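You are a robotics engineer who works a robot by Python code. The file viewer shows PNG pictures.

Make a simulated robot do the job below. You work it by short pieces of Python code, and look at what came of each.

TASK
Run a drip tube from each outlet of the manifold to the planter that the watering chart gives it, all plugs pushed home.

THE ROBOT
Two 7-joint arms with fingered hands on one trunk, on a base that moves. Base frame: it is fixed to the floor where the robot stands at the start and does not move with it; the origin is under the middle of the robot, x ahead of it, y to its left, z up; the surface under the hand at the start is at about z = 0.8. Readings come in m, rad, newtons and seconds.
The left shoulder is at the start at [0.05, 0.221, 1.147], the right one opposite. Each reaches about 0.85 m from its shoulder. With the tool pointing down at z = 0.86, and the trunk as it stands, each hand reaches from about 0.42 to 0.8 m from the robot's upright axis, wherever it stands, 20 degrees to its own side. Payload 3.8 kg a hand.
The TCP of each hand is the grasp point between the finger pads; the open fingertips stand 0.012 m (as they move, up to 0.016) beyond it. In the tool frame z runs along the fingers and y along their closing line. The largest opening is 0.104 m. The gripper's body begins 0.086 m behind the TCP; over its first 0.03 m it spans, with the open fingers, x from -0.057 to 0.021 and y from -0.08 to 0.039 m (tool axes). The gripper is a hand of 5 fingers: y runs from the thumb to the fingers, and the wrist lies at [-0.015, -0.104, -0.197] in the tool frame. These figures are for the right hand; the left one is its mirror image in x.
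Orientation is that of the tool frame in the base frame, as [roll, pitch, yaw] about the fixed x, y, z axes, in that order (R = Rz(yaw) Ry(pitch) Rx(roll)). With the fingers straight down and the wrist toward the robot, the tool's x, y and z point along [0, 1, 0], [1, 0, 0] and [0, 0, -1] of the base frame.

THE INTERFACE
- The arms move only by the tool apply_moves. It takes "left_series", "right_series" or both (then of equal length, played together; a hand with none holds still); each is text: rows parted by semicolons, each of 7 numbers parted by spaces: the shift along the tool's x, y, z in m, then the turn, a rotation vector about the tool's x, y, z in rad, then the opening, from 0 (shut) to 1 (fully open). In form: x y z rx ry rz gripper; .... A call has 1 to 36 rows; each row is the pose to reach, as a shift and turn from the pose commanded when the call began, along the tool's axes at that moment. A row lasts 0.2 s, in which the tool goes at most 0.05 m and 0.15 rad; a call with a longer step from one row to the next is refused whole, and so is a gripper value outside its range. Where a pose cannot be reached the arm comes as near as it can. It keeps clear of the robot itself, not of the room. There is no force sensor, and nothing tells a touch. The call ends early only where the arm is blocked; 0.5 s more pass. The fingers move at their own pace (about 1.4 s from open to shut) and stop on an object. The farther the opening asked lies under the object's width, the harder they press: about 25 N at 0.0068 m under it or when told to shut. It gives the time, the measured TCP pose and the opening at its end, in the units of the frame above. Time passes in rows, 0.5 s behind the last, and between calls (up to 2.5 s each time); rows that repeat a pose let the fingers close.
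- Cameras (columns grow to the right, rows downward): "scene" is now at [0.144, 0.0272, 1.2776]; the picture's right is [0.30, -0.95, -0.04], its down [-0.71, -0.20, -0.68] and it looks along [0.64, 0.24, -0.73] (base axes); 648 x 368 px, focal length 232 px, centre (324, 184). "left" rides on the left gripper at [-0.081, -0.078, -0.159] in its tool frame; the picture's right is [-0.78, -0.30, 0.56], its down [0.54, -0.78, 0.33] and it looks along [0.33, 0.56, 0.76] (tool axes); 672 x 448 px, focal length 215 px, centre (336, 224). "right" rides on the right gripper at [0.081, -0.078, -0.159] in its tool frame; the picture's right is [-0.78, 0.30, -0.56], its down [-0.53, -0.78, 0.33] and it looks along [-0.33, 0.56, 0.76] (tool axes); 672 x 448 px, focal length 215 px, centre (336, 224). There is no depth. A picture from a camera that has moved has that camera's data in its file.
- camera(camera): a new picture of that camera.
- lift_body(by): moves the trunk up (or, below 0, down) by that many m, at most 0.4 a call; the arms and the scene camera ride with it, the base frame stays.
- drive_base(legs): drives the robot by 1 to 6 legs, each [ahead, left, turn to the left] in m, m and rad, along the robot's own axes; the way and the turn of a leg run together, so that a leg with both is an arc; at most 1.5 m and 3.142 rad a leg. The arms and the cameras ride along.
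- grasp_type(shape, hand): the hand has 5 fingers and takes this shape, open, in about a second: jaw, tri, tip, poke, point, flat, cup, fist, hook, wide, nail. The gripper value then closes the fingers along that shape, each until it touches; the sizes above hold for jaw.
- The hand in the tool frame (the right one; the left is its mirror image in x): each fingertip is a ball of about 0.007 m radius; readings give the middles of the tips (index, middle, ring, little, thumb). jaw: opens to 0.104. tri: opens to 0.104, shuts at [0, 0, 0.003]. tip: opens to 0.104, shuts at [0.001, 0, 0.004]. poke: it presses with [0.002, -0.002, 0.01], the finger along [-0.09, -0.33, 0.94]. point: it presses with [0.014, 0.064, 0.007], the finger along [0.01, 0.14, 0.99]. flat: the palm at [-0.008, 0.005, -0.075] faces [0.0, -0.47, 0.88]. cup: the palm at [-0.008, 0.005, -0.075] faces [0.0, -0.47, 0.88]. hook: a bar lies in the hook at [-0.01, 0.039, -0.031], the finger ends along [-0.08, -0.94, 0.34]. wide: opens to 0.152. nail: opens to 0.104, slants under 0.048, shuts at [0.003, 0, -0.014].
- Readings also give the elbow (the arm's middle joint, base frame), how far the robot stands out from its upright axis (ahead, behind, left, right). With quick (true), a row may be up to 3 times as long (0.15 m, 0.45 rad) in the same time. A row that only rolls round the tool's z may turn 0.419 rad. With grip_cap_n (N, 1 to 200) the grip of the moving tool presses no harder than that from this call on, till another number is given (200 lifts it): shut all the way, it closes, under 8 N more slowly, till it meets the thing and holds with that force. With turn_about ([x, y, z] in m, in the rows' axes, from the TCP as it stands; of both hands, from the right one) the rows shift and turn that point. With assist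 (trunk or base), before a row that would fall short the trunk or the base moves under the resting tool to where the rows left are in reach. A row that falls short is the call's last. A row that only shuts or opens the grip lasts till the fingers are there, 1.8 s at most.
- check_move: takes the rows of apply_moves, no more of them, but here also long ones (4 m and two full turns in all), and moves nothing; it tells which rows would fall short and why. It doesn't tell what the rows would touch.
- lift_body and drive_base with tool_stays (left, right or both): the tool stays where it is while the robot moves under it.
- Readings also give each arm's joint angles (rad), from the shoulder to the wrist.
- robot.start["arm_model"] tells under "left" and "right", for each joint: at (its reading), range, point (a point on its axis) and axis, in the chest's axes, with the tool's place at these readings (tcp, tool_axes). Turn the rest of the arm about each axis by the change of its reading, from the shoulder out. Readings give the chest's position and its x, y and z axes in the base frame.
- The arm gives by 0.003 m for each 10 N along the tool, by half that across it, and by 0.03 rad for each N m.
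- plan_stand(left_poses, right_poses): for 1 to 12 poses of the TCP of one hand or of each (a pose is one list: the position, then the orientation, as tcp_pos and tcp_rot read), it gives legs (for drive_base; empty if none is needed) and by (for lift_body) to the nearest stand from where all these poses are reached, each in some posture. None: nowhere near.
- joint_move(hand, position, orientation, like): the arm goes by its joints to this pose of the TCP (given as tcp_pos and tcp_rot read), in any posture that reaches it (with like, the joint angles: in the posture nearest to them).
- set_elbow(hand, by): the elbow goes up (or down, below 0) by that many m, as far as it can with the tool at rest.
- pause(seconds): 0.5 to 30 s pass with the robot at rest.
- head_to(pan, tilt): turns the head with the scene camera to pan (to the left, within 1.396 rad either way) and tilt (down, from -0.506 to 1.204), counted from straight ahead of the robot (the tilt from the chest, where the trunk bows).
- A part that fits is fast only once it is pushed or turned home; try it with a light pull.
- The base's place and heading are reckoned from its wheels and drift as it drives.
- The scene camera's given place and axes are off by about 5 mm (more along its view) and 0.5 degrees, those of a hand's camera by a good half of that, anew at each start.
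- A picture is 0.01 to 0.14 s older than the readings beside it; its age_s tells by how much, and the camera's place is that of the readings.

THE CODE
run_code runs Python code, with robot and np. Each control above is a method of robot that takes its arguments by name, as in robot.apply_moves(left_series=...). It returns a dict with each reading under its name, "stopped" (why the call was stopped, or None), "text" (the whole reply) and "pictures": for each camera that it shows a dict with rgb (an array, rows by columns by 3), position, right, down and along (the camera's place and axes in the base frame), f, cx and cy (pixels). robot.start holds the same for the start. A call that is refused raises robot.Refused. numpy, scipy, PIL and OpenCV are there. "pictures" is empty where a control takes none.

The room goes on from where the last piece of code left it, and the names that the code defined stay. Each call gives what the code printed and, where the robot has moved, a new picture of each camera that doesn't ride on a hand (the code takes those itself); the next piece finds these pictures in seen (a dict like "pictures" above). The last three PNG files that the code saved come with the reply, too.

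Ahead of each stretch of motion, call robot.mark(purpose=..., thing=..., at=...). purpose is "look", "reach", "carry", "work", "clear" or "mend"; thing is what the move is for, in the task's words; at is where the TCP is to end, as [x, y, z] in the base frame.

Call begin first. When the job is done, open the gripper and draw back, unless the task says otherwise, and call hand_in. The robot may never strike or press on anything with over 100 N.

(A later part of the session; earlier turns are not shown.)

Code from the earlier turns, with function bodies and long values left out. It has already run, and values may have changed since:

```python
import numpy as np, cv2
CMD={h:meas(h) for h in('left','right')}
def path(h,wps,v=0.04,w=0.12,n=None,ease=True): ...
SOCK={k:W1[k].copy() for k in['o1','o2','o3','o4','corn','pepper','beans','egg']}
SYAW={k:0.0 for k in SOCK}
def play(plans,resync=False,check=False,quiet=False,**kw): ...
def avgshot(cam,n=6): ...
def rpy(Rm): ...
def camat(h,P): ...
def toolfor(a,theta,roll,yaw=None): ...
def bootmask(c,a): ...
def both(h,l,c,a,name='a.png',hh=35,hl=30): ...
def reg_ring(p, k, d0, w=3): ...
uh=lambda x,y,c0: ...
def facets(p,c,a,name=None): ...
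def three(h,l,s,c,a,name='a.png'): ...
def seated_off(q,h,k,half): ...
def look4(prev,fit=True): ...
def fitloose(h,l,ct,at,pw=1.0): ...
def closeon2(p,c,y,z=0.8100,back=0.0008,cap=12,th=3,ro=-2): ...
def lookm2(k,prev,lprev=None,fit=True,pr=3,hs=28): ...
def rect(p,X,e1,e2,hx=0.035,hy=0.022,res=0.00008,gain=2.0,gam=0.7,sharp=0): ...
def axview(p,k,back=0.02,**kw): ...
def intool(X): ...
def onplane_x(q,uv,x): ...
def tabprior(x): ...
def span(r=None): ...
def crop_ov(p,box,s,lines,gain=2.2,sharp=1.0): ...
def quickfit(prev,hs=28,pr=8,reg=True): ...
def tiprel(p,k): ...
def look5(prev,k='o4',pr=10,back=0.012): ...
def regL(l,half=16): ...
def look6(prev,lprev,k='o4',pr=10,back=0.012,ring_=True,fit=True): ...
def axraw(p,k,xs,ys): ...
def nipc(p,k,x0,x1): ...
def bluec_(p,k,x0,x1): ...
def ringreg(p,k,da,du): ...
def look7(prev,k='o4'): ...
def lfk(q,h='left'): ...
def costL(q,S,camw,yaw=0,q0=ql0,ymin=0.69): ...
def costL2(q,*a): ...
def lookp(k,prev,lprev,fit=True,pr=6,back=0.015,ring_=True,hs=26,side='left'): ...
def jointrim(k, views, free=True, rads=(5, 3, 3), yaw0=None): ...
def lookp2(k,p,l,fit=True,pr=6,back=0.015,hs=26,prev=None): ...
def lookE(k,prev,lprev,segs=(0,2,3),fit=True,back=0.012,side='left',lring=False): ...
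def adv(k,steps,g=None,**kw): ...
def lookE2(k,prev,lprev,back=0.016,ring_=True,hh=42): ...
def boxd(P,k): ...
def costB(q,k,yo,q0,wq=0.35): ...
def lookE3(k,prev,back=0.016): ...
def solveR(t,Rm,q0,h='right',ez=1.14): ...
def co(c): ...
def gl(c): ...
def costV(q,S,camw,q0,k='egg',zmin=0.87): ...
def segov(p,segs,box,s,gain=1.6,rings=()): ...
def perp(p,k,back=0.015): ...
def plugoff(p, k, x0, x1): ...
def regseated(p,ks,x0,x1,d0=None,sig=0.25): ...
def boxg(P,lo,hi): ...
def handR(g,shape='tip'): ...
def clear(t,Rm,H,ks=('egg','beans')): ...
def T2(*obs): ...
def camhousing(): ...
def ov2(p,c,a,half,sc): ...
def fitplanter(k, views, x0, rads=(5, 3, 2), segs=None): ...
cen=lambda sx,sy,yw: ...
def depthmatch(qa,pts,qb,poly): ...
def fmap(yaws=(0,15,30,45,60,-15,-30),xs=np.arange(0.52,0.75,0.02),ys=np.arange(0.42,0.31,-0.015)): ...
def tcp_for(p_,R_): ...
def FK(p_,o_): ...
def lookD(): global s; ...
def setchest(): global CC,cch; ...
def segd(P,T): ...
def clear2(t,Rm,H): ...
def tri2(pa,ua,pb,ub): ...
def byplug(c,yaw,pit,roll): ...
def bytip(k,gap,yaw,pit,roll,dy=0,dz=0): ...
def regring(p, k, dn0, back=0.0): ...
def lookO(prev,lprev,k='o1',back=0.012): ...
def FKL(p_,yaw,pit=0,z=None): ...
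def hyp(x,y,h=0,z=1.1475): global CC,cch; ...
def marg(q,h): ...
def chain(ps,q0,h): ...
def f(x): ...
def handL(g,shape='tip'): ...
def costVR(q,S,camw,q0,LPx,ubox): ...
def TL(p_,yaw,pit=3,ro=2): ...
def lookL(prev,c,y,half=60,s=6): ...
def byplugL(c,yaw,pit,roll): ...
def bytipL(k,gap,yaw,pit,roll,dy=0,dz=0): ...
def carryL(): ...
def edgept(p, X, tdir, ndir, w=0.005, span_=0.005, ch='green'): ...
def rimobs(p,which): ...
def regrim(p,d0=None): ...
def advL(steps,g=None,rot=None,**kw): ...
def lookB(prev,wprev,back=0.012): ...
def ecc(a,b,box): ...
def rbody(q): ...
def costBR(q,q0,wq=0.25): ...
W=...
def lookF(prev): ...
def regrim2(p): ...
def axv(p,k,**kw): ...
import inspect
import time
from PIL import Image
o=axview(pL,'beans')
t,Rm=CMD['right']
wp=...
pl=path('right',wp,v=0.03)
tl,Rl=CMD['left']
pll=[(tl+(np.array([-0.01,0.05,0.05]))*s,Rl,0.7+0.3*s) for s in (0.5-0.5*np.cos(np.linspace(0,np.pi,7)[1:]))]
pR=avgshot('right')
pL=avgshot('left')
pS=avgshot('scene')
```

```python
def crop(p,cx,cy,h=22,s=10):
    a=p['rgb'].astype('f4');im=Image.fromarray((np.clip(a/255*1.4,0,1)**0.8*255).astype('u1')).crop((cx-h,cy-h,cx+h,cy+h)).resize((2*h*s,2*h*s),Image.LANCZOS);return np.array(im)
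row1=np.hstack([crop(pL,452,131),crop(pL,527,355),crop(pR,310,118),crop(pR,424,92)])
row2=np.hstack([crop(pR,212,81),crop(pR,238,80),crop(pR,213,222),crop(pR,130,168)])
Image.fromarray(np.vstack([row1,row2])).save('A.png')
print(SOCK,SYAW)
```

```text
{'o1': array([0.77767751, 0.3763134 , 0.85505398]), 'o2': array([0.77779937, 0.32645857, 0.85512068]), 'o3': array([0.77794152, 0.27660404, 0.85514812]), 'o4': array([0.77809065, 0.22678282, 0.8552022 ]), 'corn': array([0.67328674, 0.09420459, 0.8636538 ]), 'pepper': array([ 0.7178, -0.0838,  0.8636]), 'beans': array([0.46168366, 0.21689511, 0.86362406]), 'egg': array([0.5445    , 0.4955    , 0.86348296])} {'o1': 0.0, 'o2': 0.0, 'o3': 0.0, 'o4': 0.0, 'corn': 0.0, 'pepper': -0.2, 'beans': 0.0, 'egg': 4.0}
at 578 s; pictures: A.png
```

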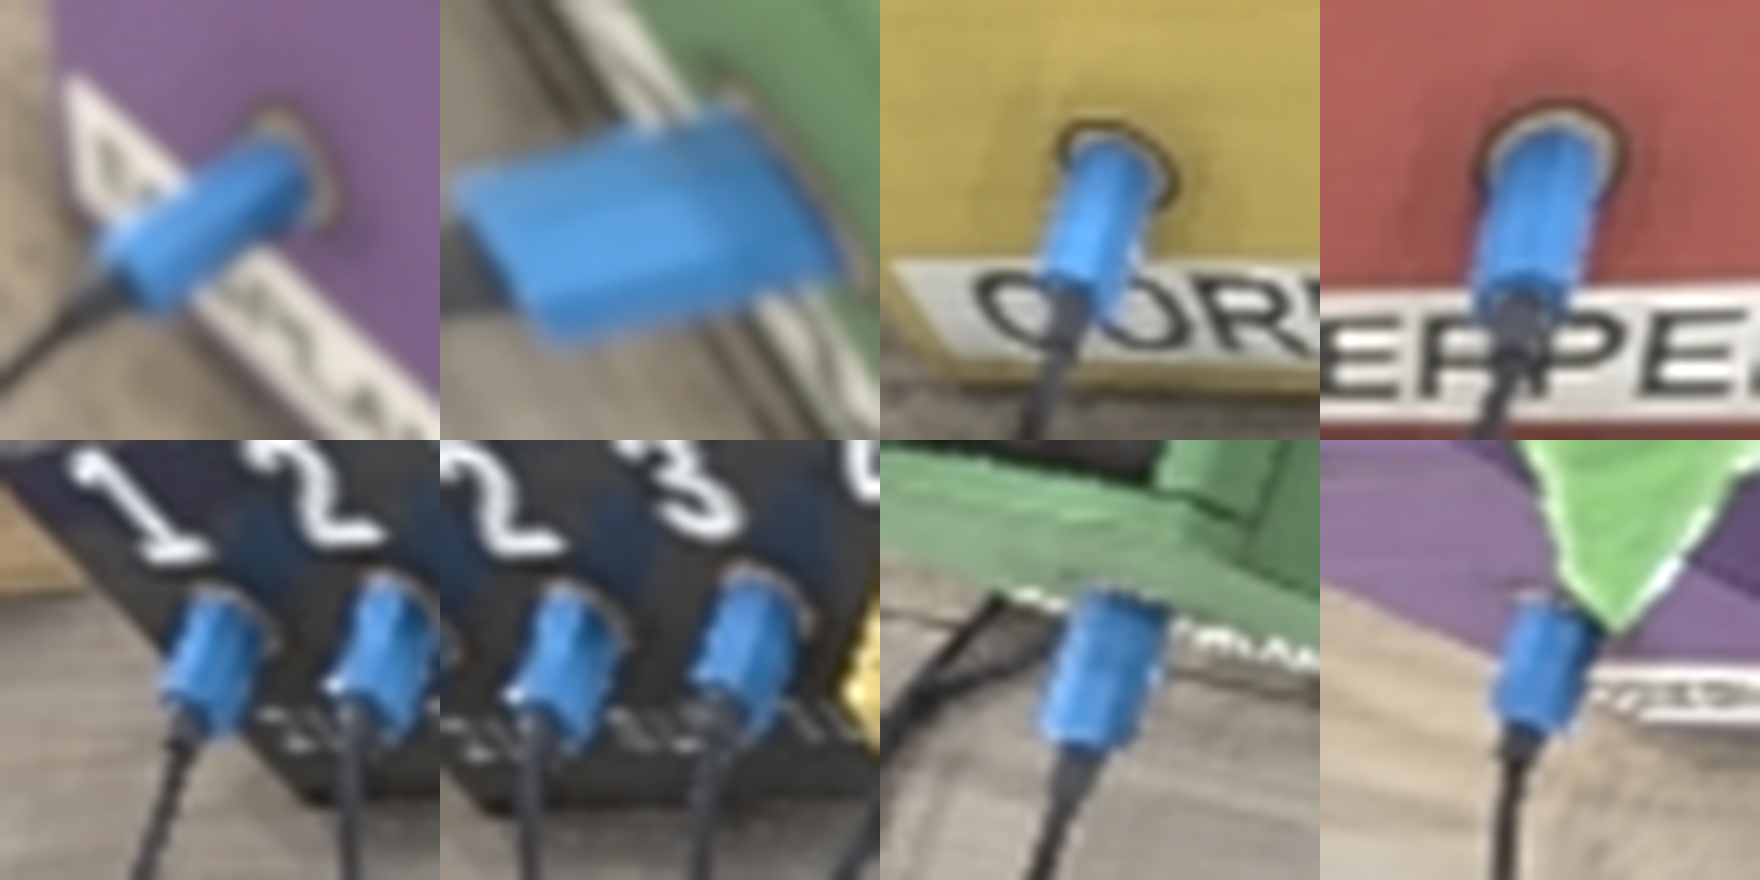

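Request:
hand_in()

```text
Handed in.
```

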